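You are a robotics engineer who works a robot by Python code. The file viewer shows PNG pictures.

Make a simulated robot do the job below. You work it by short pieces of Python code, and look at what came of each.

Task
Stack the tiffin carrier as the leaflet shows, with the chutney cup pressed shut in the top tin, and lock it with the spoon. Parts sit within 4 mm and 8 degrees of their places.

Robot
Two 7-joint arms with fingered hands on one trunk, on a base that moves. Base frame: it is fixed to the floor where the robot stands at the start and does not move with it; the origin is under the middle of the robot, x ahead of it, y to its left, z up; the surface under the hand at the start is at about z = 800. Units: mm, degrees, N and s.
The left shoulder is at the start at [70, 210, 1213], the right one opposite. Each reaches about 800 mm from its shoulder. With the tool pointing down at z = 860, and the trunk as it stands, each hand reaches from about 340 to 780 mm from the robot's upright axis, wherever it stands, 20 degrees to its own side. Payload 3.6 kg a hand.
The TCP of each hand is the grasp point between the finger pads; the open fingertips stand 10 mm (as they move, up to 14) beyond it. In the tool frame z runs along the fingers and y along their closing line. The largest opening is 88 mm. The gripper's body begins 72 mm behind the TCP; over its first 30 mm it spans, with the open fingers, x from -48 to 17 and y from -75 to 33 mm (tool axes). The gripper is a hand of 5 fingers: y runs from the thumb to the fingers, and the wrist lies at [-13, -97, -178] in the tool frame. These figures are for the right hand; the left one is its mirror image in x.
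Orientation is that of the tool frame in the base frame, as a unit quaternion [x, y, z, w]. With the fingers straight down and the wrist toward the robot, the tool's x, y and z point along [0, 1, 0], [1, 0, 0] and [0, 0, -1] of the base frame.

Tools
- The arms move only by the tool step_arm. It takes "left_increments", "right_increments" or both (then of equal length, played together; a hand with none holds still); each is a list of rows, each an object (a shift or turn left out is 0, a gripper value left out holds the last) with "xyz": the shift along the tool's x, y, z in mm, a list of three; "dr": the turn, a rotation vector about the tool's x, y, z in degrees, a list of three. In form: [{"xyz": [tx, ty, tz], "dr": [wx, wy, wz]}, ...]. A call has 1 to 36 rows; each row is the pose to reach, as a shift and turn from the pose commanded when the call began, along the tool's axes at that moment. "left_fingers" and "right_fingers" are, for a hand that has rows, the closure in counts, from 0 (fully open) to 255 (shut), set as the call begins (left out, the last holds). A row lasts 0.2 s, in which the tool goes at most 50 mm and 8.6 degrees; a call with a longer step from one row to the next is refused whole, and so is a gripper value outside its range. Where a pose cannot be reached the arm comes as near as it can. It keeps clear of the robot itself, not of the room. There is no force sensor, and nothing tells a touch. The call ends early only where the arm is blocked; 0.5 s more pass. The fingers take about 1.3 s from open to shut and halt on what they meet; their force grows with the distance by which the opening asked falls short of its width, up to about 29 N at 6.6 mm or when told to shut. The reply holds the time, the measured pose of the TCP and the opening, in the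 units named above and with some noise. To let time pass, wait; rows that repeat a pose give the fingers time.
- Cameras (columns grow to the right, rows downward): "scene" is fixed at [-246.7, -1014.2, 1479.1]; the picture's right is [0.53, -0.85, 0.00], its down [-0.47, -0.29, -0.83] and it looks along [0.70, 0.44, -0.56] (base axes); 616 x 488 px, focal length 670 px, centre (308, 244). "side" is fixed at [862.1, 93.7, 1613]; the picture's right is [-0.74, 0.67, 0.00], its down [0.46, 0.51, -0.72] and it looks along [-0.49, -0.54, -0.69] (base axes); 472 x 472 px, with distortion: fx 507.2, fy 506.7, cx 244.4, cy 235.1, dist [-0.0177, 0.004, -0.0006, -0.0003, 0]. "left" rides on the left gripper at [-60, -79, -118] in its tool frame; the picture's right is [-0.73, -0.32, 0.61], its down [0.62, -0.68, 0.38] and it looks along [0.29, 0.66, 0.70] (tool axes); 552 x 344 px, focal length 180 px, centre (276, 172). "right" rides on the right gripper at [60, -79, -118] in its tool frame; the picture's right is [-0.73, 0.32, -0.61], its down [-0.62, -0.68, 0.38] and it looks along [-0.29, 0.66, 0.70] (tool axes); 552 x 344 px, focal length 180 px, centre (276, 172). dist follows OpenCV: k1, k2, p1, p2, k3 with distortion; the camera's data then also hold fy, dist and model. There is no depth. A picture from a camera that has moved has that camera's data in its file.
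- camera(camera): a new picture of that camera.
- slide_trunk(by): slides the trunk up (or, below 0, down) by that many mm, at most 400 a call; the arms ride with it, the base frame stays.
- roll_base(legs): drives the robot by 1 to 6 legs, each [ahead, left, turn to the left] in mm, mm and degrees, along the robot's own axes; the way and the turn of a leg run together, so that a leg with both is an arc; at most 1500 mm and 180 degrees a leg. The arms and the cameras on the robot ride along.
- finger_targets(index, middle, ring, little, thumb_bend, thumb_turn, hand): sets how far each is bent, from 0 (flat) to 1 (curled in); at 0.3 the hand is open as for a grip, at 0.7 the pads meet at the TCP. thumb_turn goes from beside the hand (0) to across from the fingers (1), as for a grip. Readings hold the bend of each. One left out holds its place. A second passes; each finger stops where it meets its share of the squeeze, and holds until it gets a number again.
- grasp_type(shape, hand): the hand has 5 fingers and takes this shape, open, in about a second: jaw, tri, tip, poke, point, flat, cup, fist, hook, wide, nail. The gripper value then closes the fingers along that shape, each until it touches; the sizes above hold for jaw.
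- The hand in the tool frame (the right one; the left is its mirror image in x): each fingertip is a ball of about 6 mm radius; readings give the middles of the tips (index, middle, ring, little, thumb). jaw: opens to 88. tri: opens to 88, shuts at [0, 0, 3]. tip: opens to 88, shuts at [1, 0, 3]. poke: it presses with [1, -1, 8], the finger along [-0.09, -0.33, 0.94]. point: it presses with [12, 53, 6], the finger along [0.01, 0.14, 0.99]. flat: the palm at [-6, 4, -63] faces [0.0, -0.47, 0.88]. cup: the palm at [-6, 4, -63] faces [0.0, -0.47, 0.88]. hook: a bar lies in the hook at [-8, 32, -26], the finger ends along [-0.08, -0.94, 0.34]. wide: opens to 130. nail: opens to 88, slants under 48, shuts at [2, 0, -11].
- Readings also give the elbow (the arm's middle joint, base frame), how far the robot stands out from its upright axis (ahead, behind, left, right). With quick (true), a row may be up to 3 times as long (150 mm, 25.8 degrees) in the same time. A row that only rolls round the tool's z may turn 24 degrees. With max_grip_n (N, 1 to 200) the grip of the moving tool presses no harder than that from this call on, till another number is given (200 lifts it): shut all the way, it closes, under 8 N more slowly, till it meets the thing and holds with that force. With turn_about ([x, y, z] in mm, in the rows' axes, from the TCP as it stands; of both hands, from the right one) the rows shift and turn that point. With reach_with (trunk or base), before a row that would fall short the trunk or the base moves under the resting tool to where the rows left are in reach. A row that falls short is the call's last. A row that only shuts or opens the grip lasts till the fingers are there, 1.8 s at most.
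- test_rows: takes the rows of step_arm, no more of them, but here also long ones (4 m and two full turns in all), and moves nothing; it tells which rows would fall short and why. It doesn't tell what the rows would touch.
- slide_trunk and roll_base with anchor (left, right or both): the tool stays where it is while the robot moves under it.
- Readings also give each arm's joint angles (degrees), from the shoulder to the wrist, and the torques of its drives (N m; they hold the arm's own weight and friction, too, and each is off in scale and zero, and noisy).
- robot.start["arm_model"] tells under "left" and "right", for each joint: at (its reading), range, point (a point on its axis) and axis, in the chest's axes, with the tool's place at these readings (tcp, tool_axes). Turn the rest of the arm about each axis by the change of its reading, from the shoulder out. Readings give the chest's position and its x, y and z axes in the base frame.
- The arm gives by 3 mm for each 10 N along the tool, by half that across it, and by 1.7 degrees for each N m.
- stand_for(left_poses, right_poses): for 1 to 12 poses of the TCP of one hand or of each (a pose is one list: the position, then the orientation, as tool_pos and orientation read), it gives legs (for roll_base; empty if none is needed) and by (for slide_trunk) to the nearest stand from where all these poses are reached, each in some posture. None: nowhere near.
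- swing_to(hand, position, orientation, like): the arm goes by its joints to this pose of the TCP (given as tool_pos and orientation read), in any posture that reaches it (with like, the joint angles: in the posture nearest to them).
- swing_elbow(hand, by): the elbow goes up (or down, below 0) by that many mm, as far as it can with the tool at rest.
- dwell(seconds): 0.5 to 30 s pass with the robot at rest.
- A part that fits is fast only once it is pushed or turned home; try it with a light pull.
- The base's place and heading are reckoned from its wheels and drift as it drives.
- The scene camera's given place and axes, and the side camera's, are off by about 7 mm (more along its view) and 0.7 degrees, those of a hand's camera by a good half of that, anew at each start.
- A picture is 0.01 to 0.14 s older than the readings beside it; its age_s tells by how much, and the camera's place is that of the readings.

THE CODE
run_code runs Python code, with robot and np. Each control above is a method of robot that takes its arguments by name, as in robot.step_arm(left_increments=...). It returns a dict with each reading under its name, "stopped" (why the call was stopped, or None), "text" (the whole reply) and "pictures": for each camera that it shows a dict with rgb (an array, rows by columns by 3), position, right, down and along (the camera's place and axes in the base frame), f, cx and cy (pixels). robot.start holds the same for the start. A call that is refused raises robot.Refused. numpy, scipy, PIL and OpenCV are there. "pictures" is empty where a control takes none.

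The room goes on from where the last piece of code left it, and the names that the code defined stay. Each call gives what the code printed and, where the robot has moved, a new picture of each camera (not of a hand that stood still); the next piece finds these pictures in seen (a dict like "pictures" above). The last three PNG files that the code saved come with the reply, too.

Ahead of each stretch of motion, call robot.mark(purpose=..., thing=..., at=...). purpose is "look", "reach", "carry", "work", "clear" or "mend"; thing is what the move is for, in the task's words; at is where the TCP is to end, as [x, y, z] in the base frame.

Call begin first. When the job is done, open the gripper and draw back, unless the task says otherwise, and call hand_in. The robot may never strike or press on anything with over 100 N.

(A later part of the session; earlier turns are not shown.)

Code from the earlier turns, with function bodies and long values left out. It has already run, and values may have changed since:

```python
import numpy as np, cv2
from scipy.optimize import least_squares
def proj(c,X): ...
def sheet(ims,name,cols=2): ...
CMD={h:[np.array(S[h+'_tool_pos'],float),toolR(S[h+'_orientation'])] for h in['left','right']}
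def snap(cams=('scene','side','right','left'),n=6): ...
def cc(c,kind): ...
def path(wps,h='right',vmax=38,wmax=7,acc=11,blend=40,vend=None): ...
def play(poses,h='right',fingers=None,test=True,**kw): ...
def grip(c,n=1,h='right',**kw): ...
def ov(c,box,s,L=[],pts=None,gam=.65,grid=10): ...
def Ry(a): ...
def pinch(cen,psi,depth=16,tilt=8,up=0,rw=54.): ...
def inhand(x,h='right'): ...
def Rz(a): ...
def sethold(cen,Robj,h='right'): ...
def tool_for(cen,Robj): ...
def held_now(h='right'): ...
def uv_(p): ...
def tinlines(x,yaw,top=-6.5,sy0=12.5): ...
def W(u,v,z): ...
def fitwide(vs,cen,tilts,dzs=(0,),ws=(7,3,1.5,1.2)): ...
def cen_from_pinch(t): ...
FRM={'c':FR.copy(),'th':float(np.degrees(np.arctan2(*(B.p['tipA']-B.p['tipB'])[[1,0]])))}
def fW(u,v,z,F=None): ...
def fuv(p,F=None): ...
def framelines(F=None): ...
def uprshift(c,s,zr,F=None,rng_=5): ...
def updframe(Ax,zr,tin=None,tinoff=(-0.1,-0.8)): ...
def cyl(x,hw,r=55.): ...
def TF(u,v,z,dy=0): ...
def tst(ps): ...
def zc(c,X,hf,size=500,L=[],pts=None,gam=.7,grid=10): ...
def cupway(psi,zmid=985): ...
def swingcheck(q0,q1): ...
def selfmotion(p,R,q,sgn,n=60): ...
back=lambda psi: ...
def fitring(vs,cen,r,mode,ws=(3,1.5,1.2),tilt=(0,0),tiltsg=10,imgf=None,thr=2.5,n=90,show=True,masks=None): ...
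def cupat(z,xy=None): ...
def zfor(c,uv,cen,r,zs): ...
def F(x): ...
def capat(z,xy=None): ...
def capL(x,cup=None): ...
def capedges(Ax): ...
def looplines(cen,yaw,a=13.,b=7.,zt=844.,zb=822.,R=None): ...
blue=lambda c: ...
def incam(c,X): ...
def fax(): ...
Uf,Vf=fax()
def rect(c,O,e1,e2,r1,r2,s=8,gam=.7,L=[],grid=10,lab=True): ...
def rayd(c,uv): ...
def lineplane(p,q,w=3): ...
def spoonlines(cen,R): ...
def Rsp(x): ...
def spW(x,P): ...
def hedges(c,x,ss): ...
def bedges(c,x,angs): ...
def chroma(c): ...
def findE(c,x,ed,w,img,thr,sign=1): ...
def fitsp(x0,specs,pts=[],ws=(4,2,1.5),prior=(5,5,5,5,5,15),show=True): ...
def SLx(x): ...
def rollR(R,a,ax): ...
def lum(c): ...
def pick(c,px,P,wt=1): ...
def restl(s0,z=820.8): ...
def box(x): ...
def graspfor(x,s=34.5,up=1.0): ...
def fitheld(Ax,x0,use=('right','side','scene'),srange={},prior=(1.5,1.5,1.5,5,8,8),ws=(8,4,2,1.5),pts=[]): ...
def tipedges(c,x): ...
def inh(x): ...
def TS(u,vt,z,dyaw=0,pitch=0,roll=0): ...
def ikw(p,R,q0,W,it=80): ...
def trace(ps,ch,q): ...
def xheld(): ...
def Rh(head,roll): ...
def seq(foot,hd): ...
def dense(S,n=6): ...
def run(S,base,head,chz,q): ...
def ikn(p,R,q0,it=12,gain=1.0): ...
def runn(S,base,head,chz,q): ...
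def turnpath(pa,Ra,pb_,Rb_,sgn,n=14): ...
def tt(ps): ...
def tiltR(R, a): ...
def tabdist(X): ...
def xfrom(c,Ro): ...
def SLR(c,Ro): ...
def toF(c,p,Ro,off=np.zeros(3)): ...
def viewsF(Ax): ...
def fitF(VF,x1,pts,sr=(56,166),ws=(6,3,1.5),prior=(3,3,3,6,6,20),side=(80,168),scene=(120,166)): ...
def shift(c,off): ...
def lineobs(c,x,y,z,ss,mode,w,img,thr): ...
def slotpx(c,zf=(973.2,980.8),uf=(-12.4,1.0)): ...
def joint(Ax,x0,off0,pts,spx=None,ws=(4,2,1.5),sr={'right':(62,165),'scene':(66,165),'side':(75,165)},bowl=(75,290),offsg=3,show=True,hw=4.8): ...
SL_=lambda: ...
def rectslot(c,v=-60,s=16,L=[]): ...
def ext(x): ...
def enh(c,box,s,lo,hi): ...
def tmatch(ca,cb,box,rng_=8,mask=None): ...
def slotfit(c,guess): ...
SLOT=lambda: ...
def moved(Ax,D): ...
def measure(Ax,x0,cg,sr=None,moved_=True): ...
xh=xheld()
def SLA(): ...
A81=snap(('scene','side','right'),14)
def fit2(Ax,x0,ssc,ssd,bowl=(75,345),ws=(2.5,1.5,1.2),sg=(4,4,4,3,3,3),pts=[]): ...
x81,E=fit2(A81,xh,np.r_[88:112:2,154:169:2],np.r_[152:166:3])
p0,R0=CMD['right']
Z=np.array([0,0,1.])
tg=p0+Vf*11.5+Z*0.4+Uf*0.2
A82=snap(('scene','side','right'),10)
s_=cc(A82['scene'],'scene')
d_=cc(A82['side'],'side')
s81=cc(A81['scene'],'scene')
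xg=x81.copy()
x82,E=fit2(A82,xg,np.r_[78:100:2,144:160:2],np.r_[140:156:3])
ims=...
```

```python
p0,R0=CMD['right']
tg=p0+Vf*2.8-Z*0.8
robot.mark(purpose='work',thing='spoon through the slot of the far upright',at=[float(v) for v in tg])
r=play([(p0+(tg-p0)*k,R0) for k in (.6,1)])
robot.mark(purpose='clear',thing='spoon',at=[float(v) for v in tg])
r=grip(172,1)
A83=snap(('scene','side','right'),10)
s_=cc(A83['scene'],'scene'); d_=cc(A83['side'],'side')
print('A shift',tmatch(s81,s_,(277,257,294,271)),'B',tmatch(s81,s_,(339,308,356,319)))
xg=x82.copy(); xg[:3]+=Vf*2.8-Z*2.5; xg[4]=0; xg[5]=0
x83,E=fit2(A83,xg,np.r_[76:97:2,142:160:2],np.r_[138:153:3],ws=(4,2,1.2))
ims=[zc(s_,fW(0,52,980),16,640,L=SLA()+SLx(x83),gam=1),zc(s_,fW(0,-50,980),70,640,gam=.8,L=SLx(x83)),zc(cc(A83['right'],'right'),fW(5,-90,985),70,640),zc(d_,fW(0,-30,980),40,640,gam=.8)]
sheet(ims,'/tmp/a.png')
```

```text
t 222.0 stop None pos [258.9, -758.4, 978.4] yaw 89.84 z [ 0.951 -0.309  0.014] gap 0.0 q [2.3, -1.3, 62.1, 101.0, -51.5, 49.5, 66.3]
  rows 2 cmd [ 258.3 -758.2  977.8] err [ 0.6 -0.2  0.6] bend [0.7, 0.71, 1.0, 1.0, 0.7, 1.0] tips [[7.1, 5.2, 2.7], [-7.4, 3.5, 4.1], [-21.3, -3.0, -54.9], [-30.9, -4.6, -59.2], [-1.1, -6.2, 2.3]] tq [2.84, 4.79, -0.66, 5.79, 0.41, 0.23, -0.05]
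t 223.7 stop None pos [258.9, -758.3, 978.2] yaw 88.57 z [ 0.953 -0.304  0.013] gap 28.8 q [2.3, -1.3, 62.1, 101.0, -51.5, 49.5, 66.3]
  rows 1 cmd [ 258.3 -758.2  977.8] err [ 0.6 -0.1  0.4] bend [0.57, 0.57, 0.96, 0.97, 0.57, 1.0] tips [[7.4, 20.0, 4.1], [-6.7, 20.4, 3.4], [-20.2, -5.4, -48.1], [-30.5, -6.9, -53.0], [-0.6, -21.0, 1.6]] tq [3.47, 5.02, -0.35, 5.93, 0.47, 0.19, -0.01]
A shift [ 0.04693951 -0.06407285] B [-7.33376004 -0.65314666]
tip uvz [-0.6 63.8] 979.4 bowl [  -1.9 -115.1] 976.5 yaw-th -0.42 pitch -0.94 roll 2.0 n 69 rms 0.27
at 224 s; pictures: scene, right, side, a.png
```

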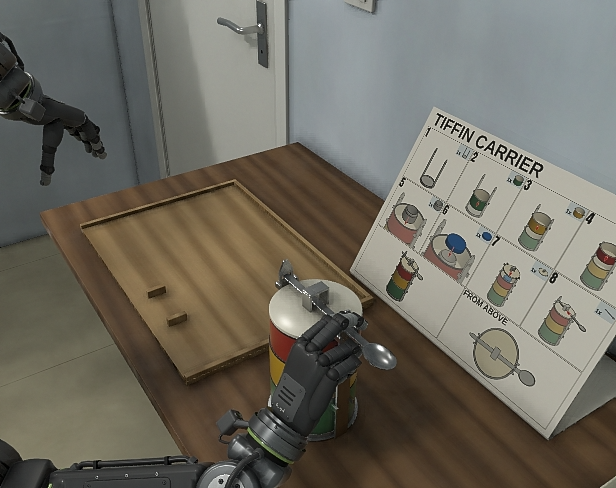

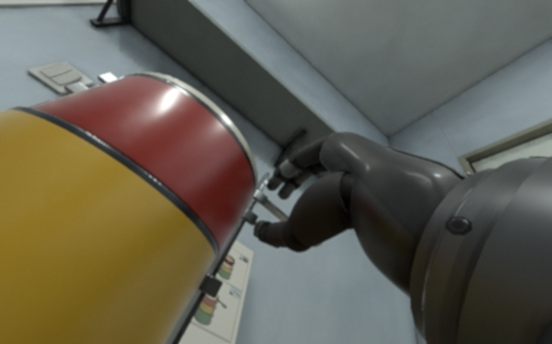

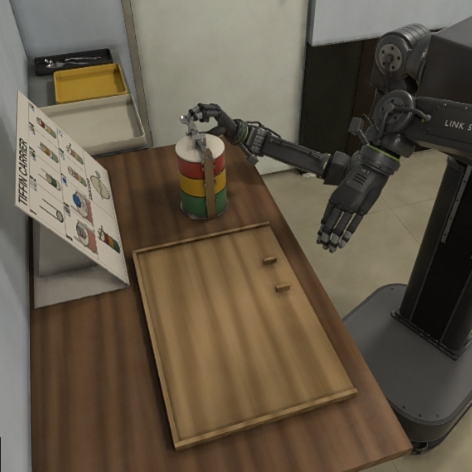

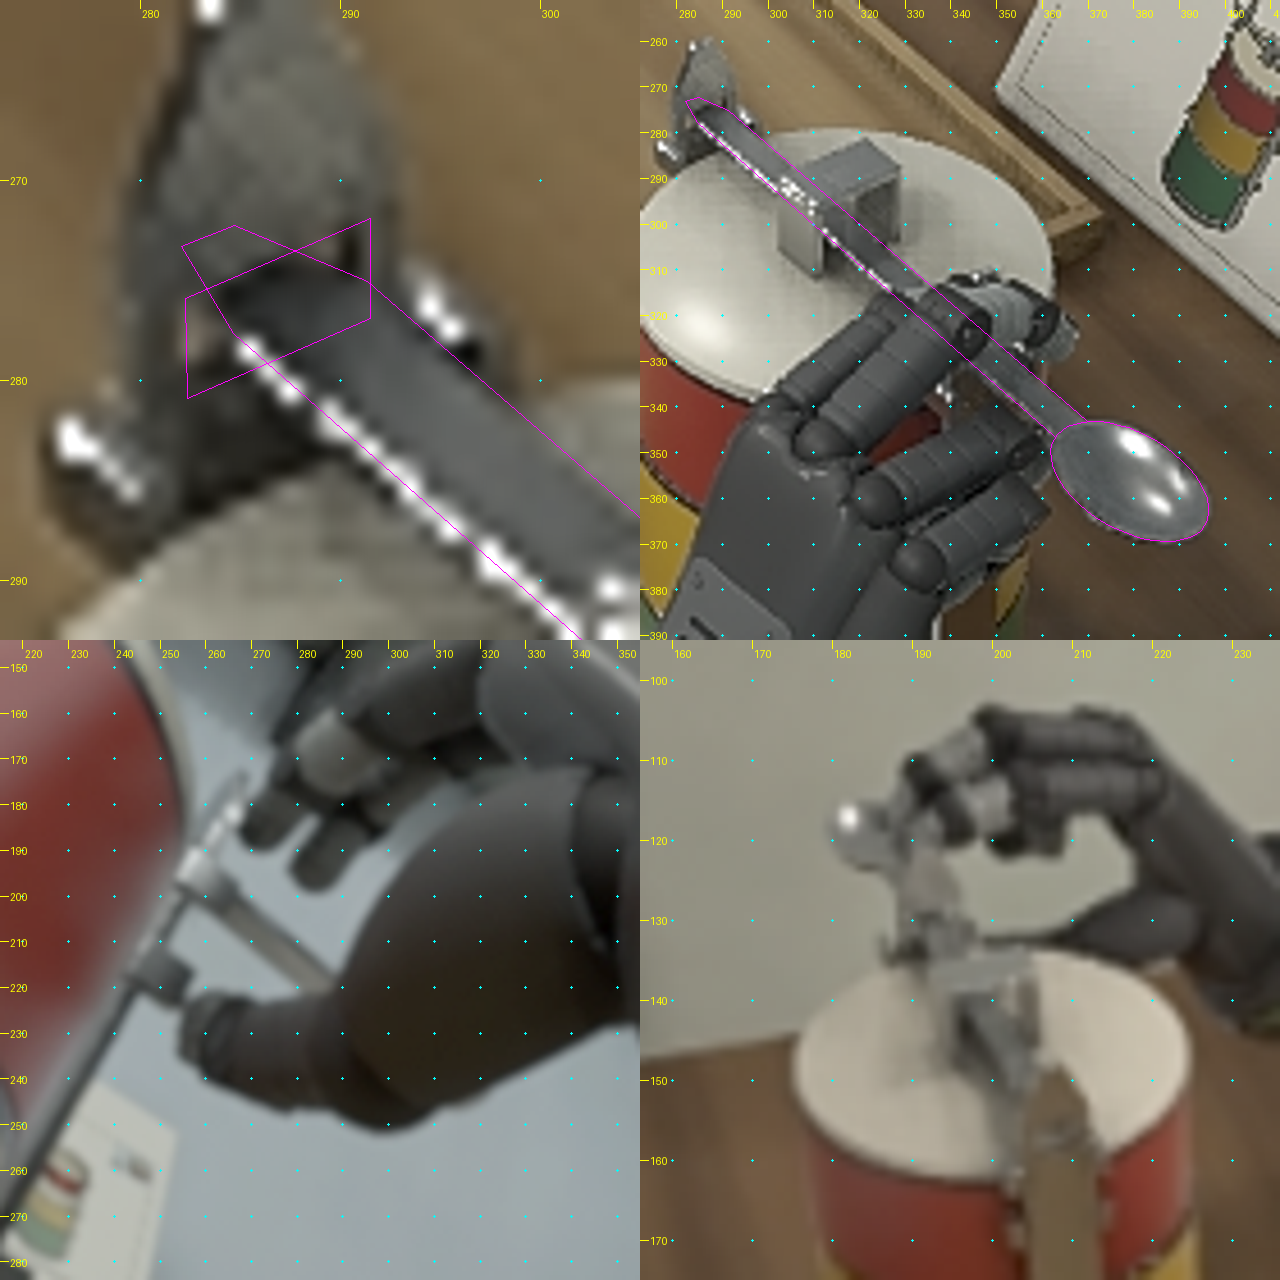

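```python
p0,R0=CMD['right']; prel=p0.copy()
W=[(p0-22*Vf-5*Z,R0,16),(p0-79*Vf-7*Z,R0,18),(p0-80*Vf-24.5*Z,R0,10)]
robot.mark(purpose='reach',thing='bowl end of the spoon',at=[float(v) for v in W[-1][0]])
ps=path(W,acc=6,blend=9); print(len(ps))
r=play(ps)
A84=snap(('scene','side','right'),10)
s_=cc(A84['scene'],'scene'); d_=cc(A84['side'],'side')
print('A shift',tmatch(s81,s_,(277,257,294,271)),'B',tmatch(s81,s_,(339,308,356,319)))
ims=[zc(s_,fW(0,-130,980),40,640,L=SLx(x83),gam=.8),zc(s_,fW(0,-20,980),70,640,gam=.8,L=SLx(x83)),zc(cc(A84['right'],'right'),fW(5,-130,985),50,640),zc(d_,fW(0,-120,980),25,640,gam=.8)]
sheet(ims,'/tmp/a.png')
```

```text
9
t 225.9 stop None pos [230.4, -832.0, 952.7] yaw 90.6 z [ 0.953 -0.304  0.015] gap 28.9 q [2.4, 10.1, 67.4, 84.0, -45.3, 57.8, 64.3]
  rows 9 cmd [ 229.5 -832.8  953.3] err [ 0.9  0.8 -0.6] bend [0.57, 0.57, 0.95, 0.96, 0.57, 1.0] tips [[6.7, 20.5, 2.3], [-6.7, 20.4, 3.4], [-21.1, -6.0, -45.6], [-31.2, -7.2, -51.3], [-0.6, -21.0, 1.6]] tq [3.13, 7.36, 0.21, 5.64, 0.5, 0.17, -0.05]
A shift [ 0.00318073 -0.03754479] B [0.00538642 0.02616836]
at 226 s; pictures: scene, right, side, a.png
```

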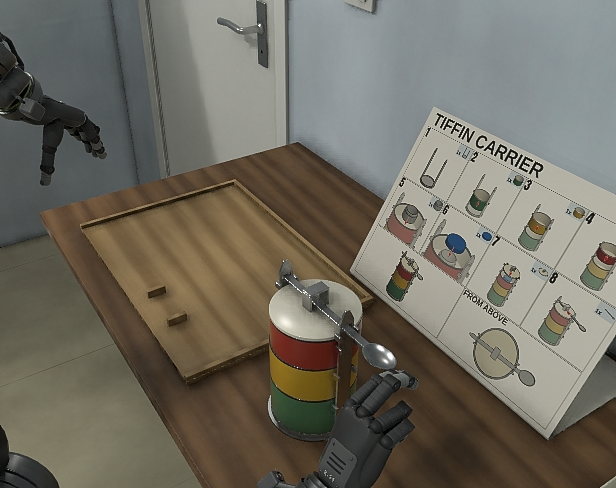

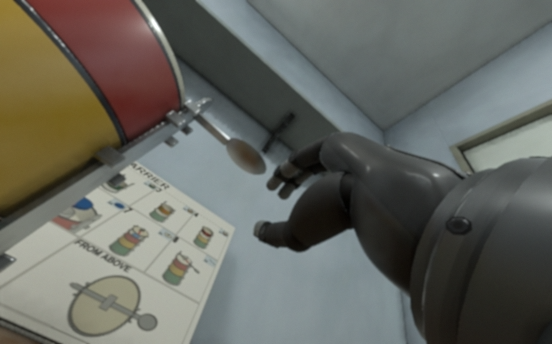

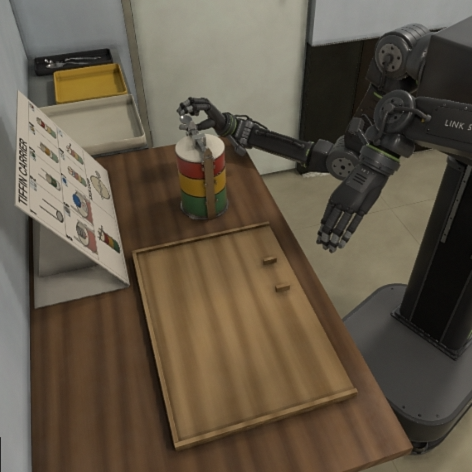

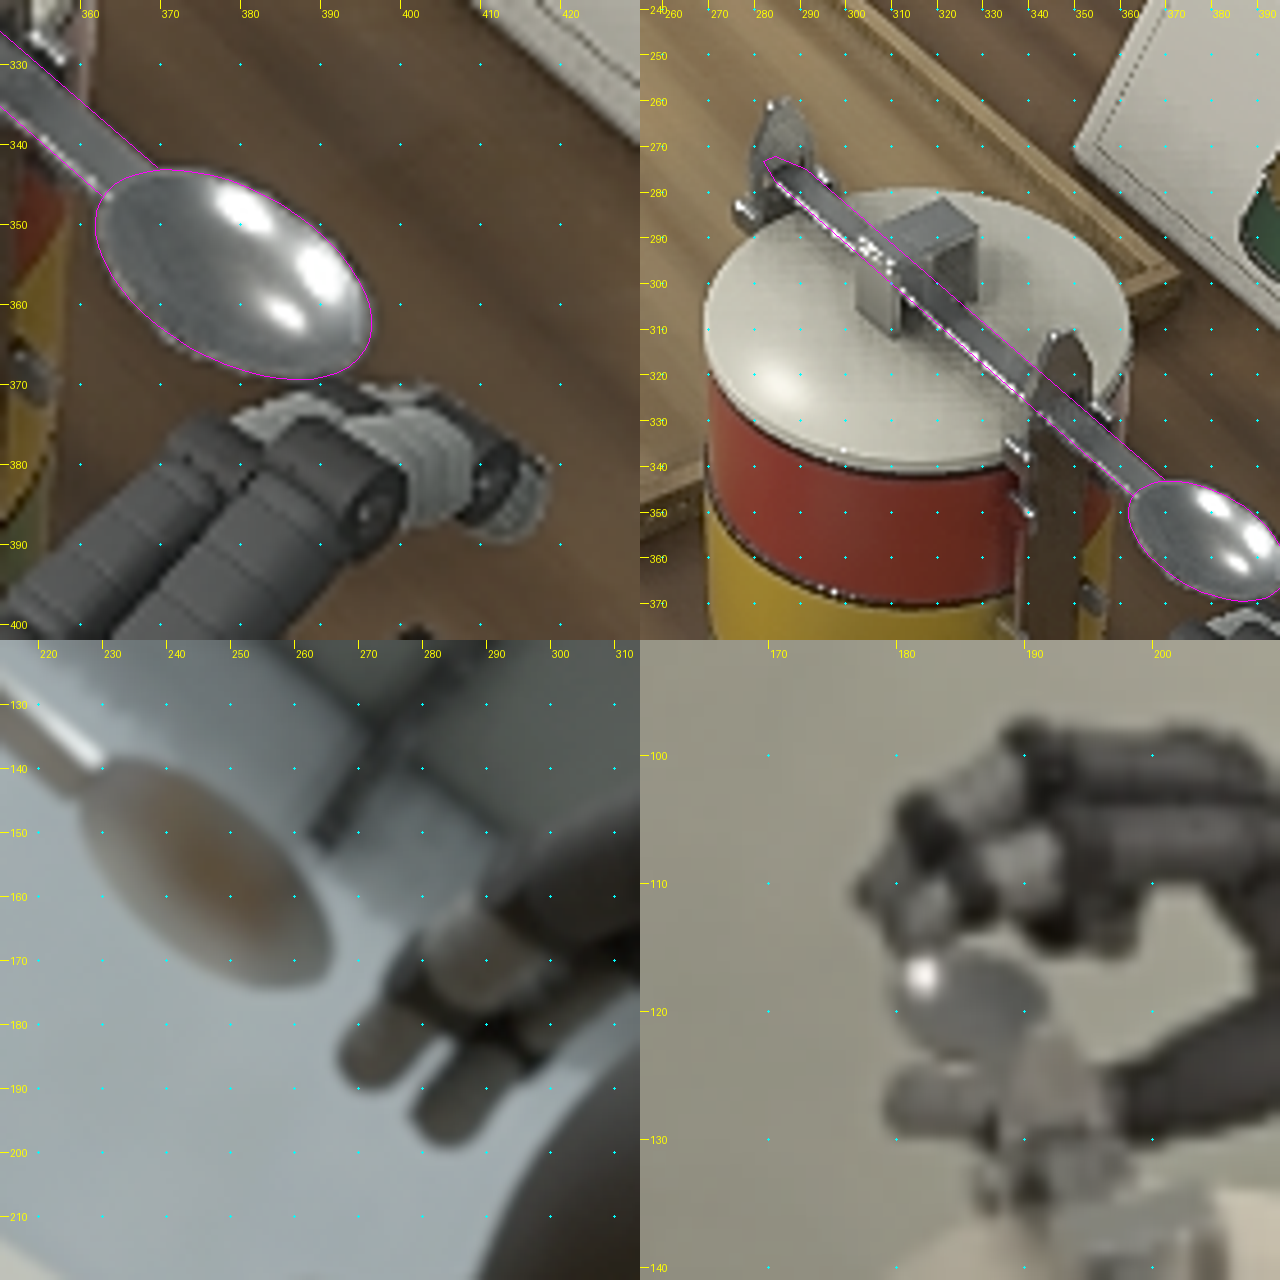

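```python
A84=snap(('scene','side','right'),16)
s_=cc(A84['scene'],'scene'); r_=cc(A84['right'],'right')
ims=[ov(s_,(462,320,542,400),10,gam=1,grid=10),ov(r_,(62,255,166,345),8,gam=.9,grid=10)]
sheet(ims,'/tmp/a.png')
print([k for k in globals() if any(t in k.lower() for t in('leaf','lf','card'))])
```

```text
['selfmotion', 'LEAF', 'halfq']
at 226 s; pictures: a.png
```

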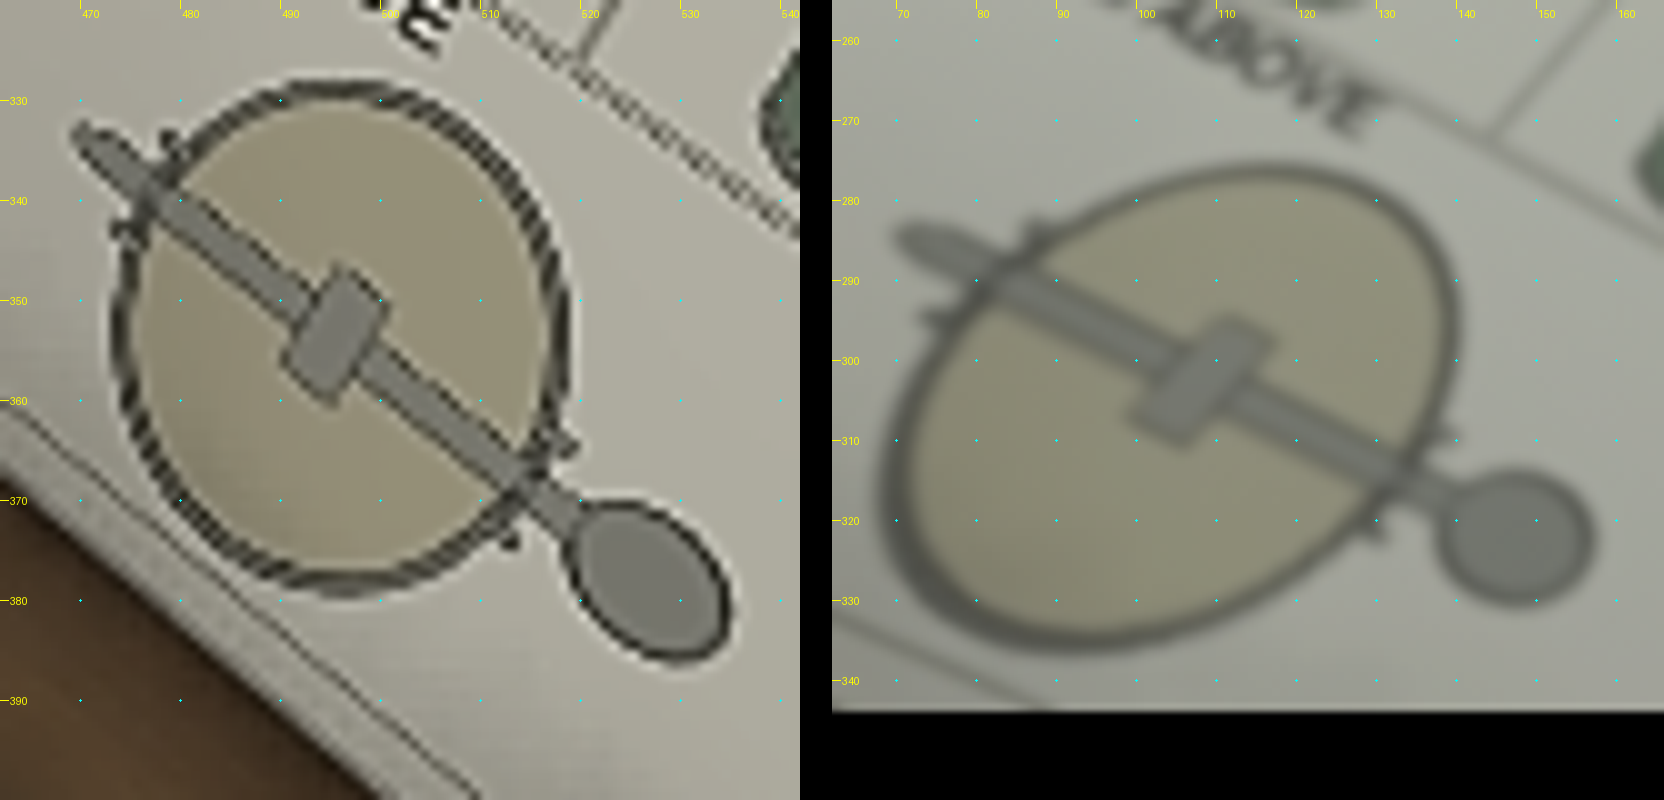

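```python
p0,R0=CMD['right']
tg=p0+30.5*Vf
robot.mark(purpose='work',thing='spoon pushed home to lock the carrier',at=[float(v) for v in tg])
ps=path([(tg,R0,4.5)],acc=2.5); print(len(ps))
r=play(ps)
A85=snap(('scene','side','right'),10)
s_=cc(A85['scene'],'scene'); d_=cc(A85['side'],'side')
print('A shift',tmatch(s81,s_,(277,257,294,267)),'B',tmatch(s81,s_,(339,308,356,319)))
xg=x83.copy(); xg[:3]+=Vf*21+Z*0.5; xg[4]=0; xg[5]=0
x85,E=fit2(A85,xg,np.r_[54:76:2,120:146:2],np.r_[116:132:3],ws=(4,2,1.2),bowl=(215,345))
ims=[zc(s_,fW(0,-90,980),36,640,L=SLx(x85),gam=.8),zc(s_,fW(0,55,980),30,640,gam=.8,L=SLx(x85)),zc(cc(A85['right'],'right'),fW(5,-100,985),50,640),zc(d_,fW(0,0,980),40,640,gam=.8)]
sheet(ims,'/tmp/a.png')
```

```text
9
t 228.1 stop None pos [239.2, -804.9, 953.3] yaw 88.46 z [ 0.951 -0.308  0.013] gap 28.9 q [3.1, 5.4, 66.5, 89.0, -47.9, 56.4, 64.4]
  rows 9 cmd [ 240.5 -804.4  953.3] err [-1.3 -0.5  0. ] bend [0.57, 0.57, 0.95, 0.96, 0.57, 1.0] tips [[6.7, 20.5, 2.3], [-6.7, 20.4, 3.4], [-21.1, -6.0, -45.6], [-31.2, -7.2, -51.3], [-0.6, -21.0, 1.6]] tq [2.78, 6.4, -0.14, 6.14, 0.5, 0.17, 0.03]
A shift [-0.02283777  0.02058949] B [0.03516105 0.06778098]
tip uvz [-2.  85.6] 976.7 bowl [  0.4 -93.4] 977.6 yaw-th 0.78 pitch 0.29 roll 2.1 n 71 rms 0.27
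at 228 s; pictures: scene, right, side, a.png
```

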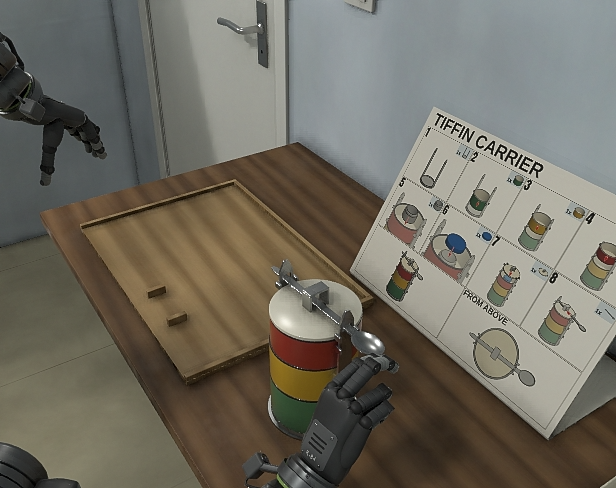

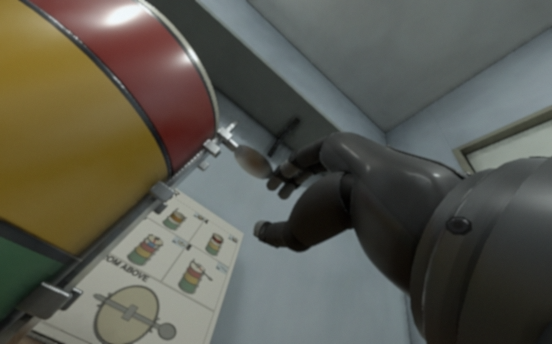

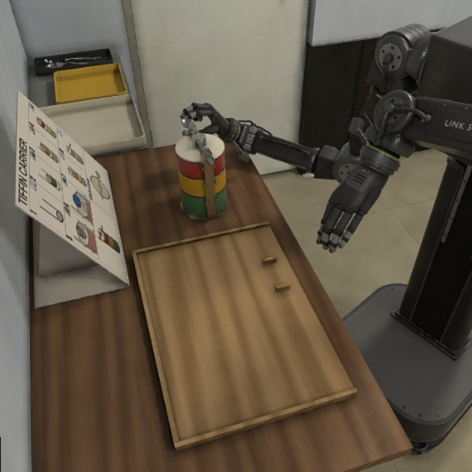

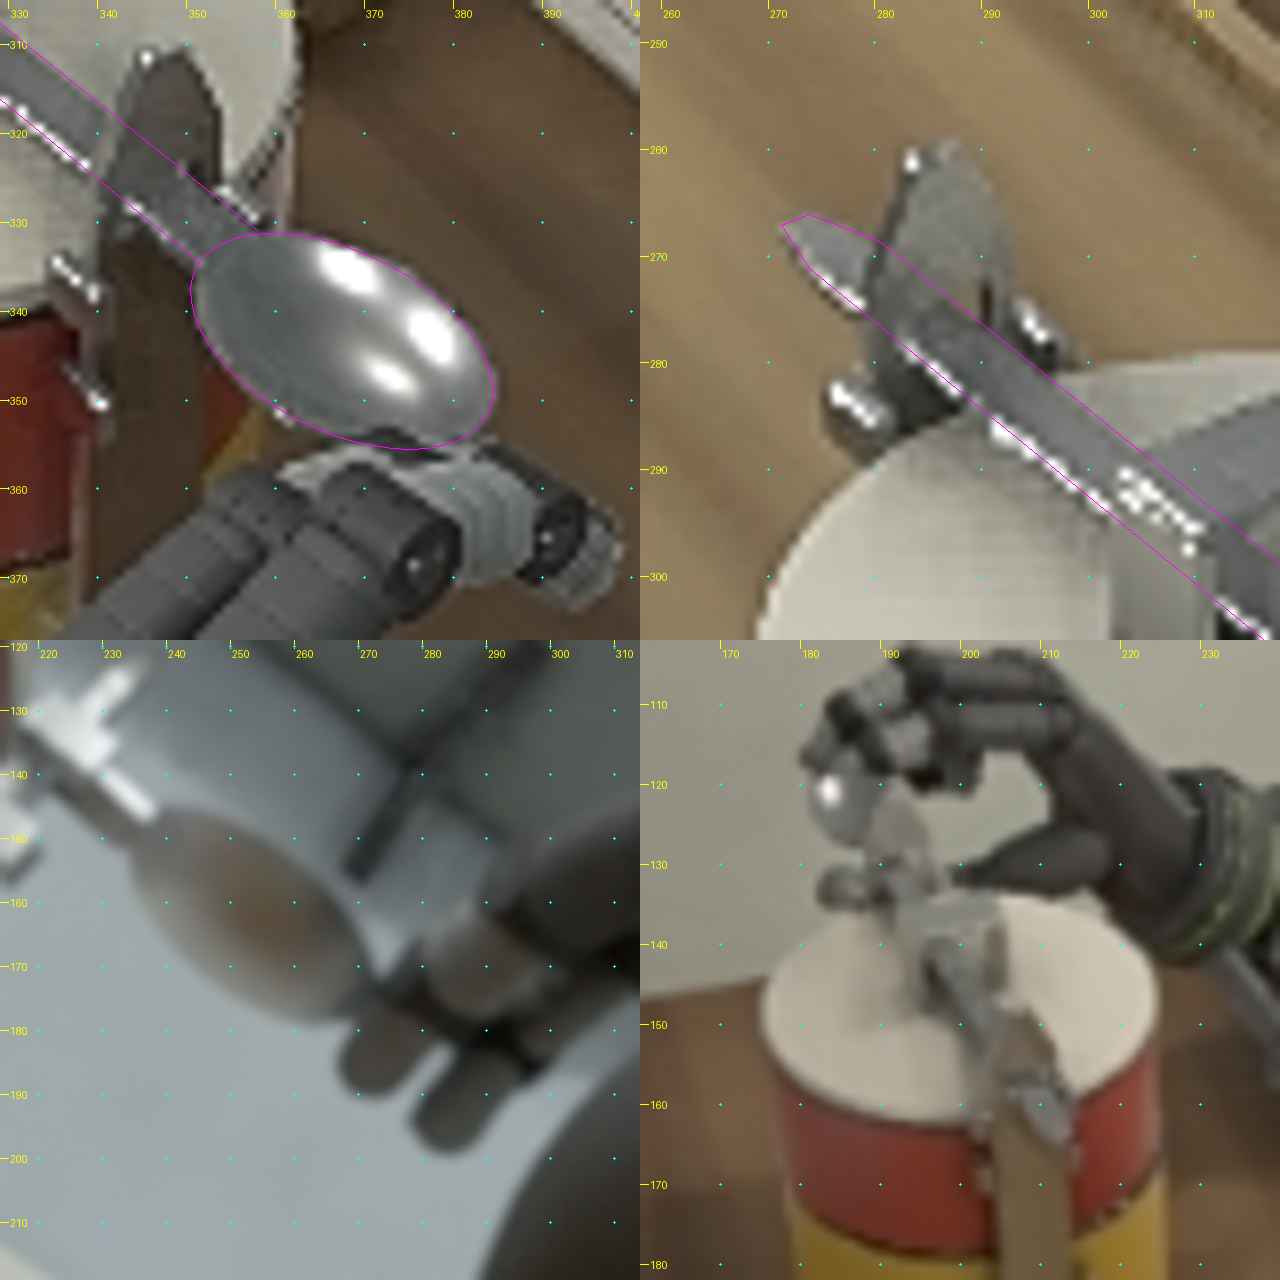

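```python
p0,R0=CMD['right']
pa=p0-20*Vf-2*Uf; pb=p0-65*Vf-75*Uf+45*Z
robot.mark(purpose='clear',thing='spoon and tiffin carrier',at=[float(v) for v in pb])
r=play([(p0+(pa-p0)*k,R0) for k in (.2,.6,1)])
ps=path([(pb,R0,24)],acc=9); print(len(ps))
r=play(ps,fingers=0)
A86=snap(('scene','side','right','left'),12)
s_=cc(A86['scene'],'scene'); d_=cc(A86['side'],'side')
print('A shift',tmatch(s81,s_,(279,257,294,267)),'B',tmatch(s81,s_,(339,308,356,319)))
x86,E=fit2(A86,x85,np.r_[54:76:2,120:146:2],np.r_[116:132:3],ws=(2.5,1.5,1.2))
ims=[zc(s_,fW(0,-15,905),112,760,gam=.8,grid=50),zc(d_,fW(0,0,900),62,760,gam=.8,grid=50)]
sheet(ims,'/tmp/a.png')
```

```text
t 229.2 stop None pos [229.7, -822.7, 953.6] yaw 89.52 z [ 0.952 -0.307  0.014] gap 28.9 q [2.6, 8.1, 67.5, 86.3, -46.7, 57.5, 64.9]
  rows 3 cmd [ 231.4 -822.3  953.3] err [-1.7 -0.4  0.3] bend [0.57, 0.57, 0.95, 0.96, 0.57, 1.0] tips [[6.7, 20.5, 2.3], [-6.7, 20.4, 3.4], [-21.1, -6.0, -45.6], [-31.2, -7.2, -51.3], [-0.6, -21.0, 1.6]] tq [2.71, 7.82, 0.18, 5.72, 0.51, 0.11, 0.0]
7
t 231.3 stop None pos [147.8, -838.5, 999.1] yaw 87.39 z [ 0.952 -0.307  0.012] gap 85.5 q [-8.2, 9.8, 74.2, 95.8, -41.8, 55.3, 75.4]
  rows 7 cmd [ 147.1 -838.   998.3] err [ 0.7 -0.5  0.8] bend [0.3, 0.3, 0.95, 0.96, 0.23, 0.98] tips [[6.7, 49.0, 1.8], [-7.5, 50.0, 3.0], [-21.1, -6.0, -45.6], [-31.2, -7.2, -51.3], [0.0, -50.2, 1.0]] tq [0.82, 8.34, 0.85, 5.43, 0.48, 0.08, -0.07]
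A shift [-0.00773492 -0.00466896] B [0.03669481 0.08304378]
tip uvz [-1.7 86. ] 976.7 bowl [  0.2 -93. ] 977.3 yaw-th 0.61 pitch 0.17 roll 2.1 n 87 rms 0.23
at 231 s; pictures: scene, right, side, a.png
```

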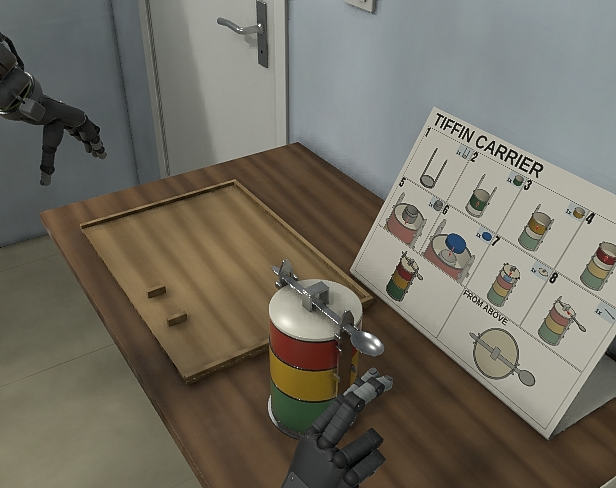

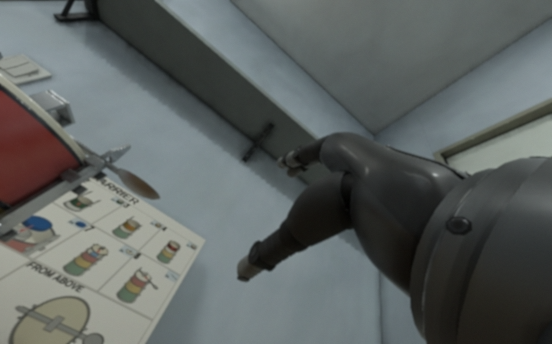

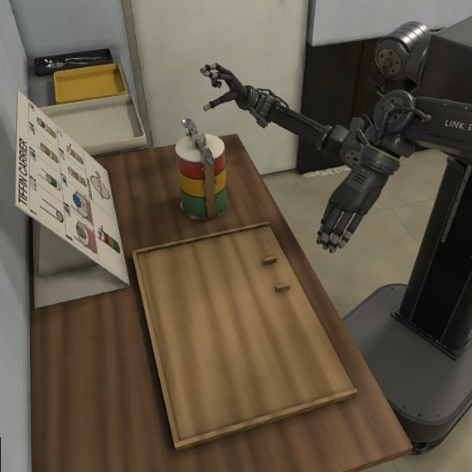

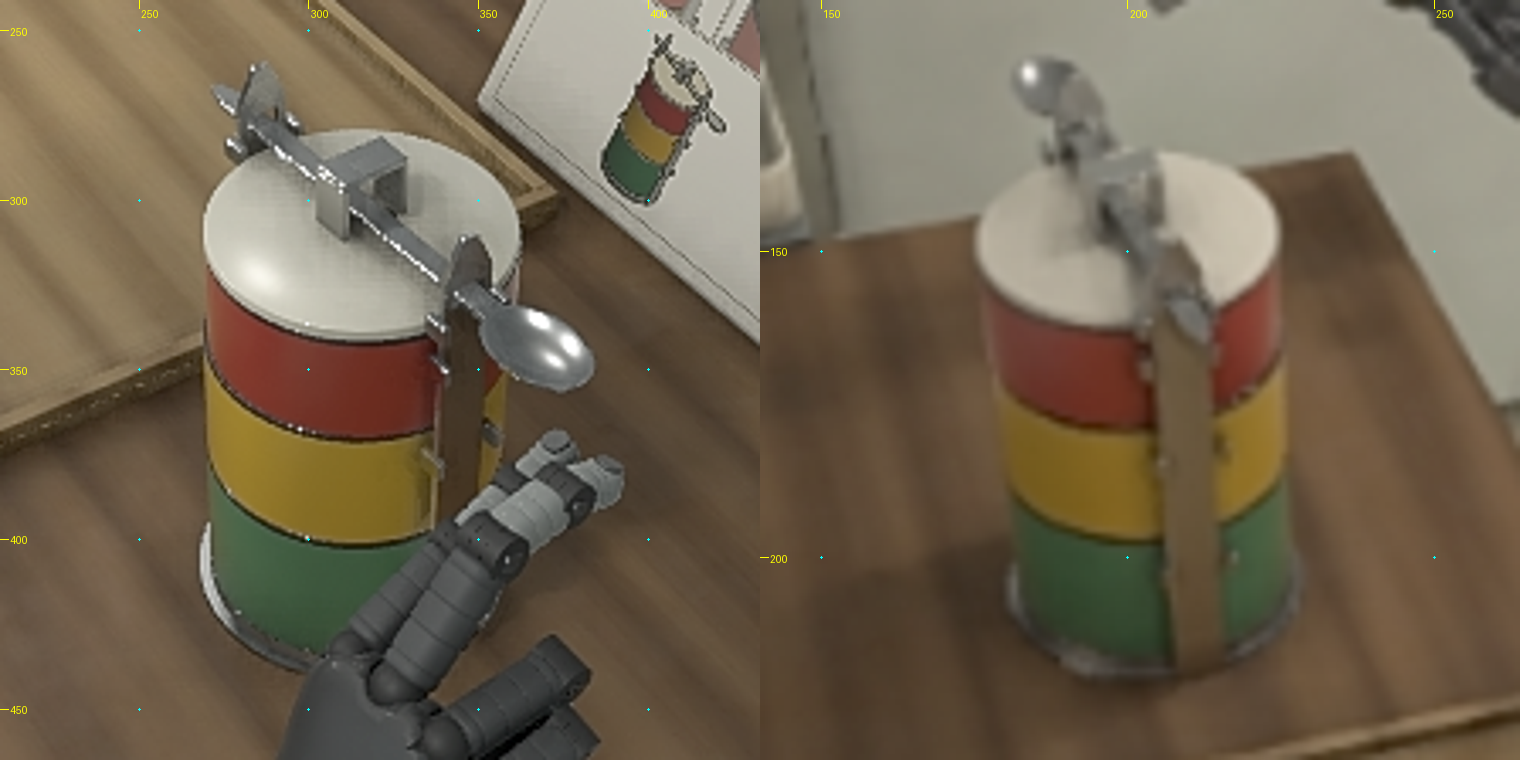

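Request:
hand_in()

```text
Handed in.
```

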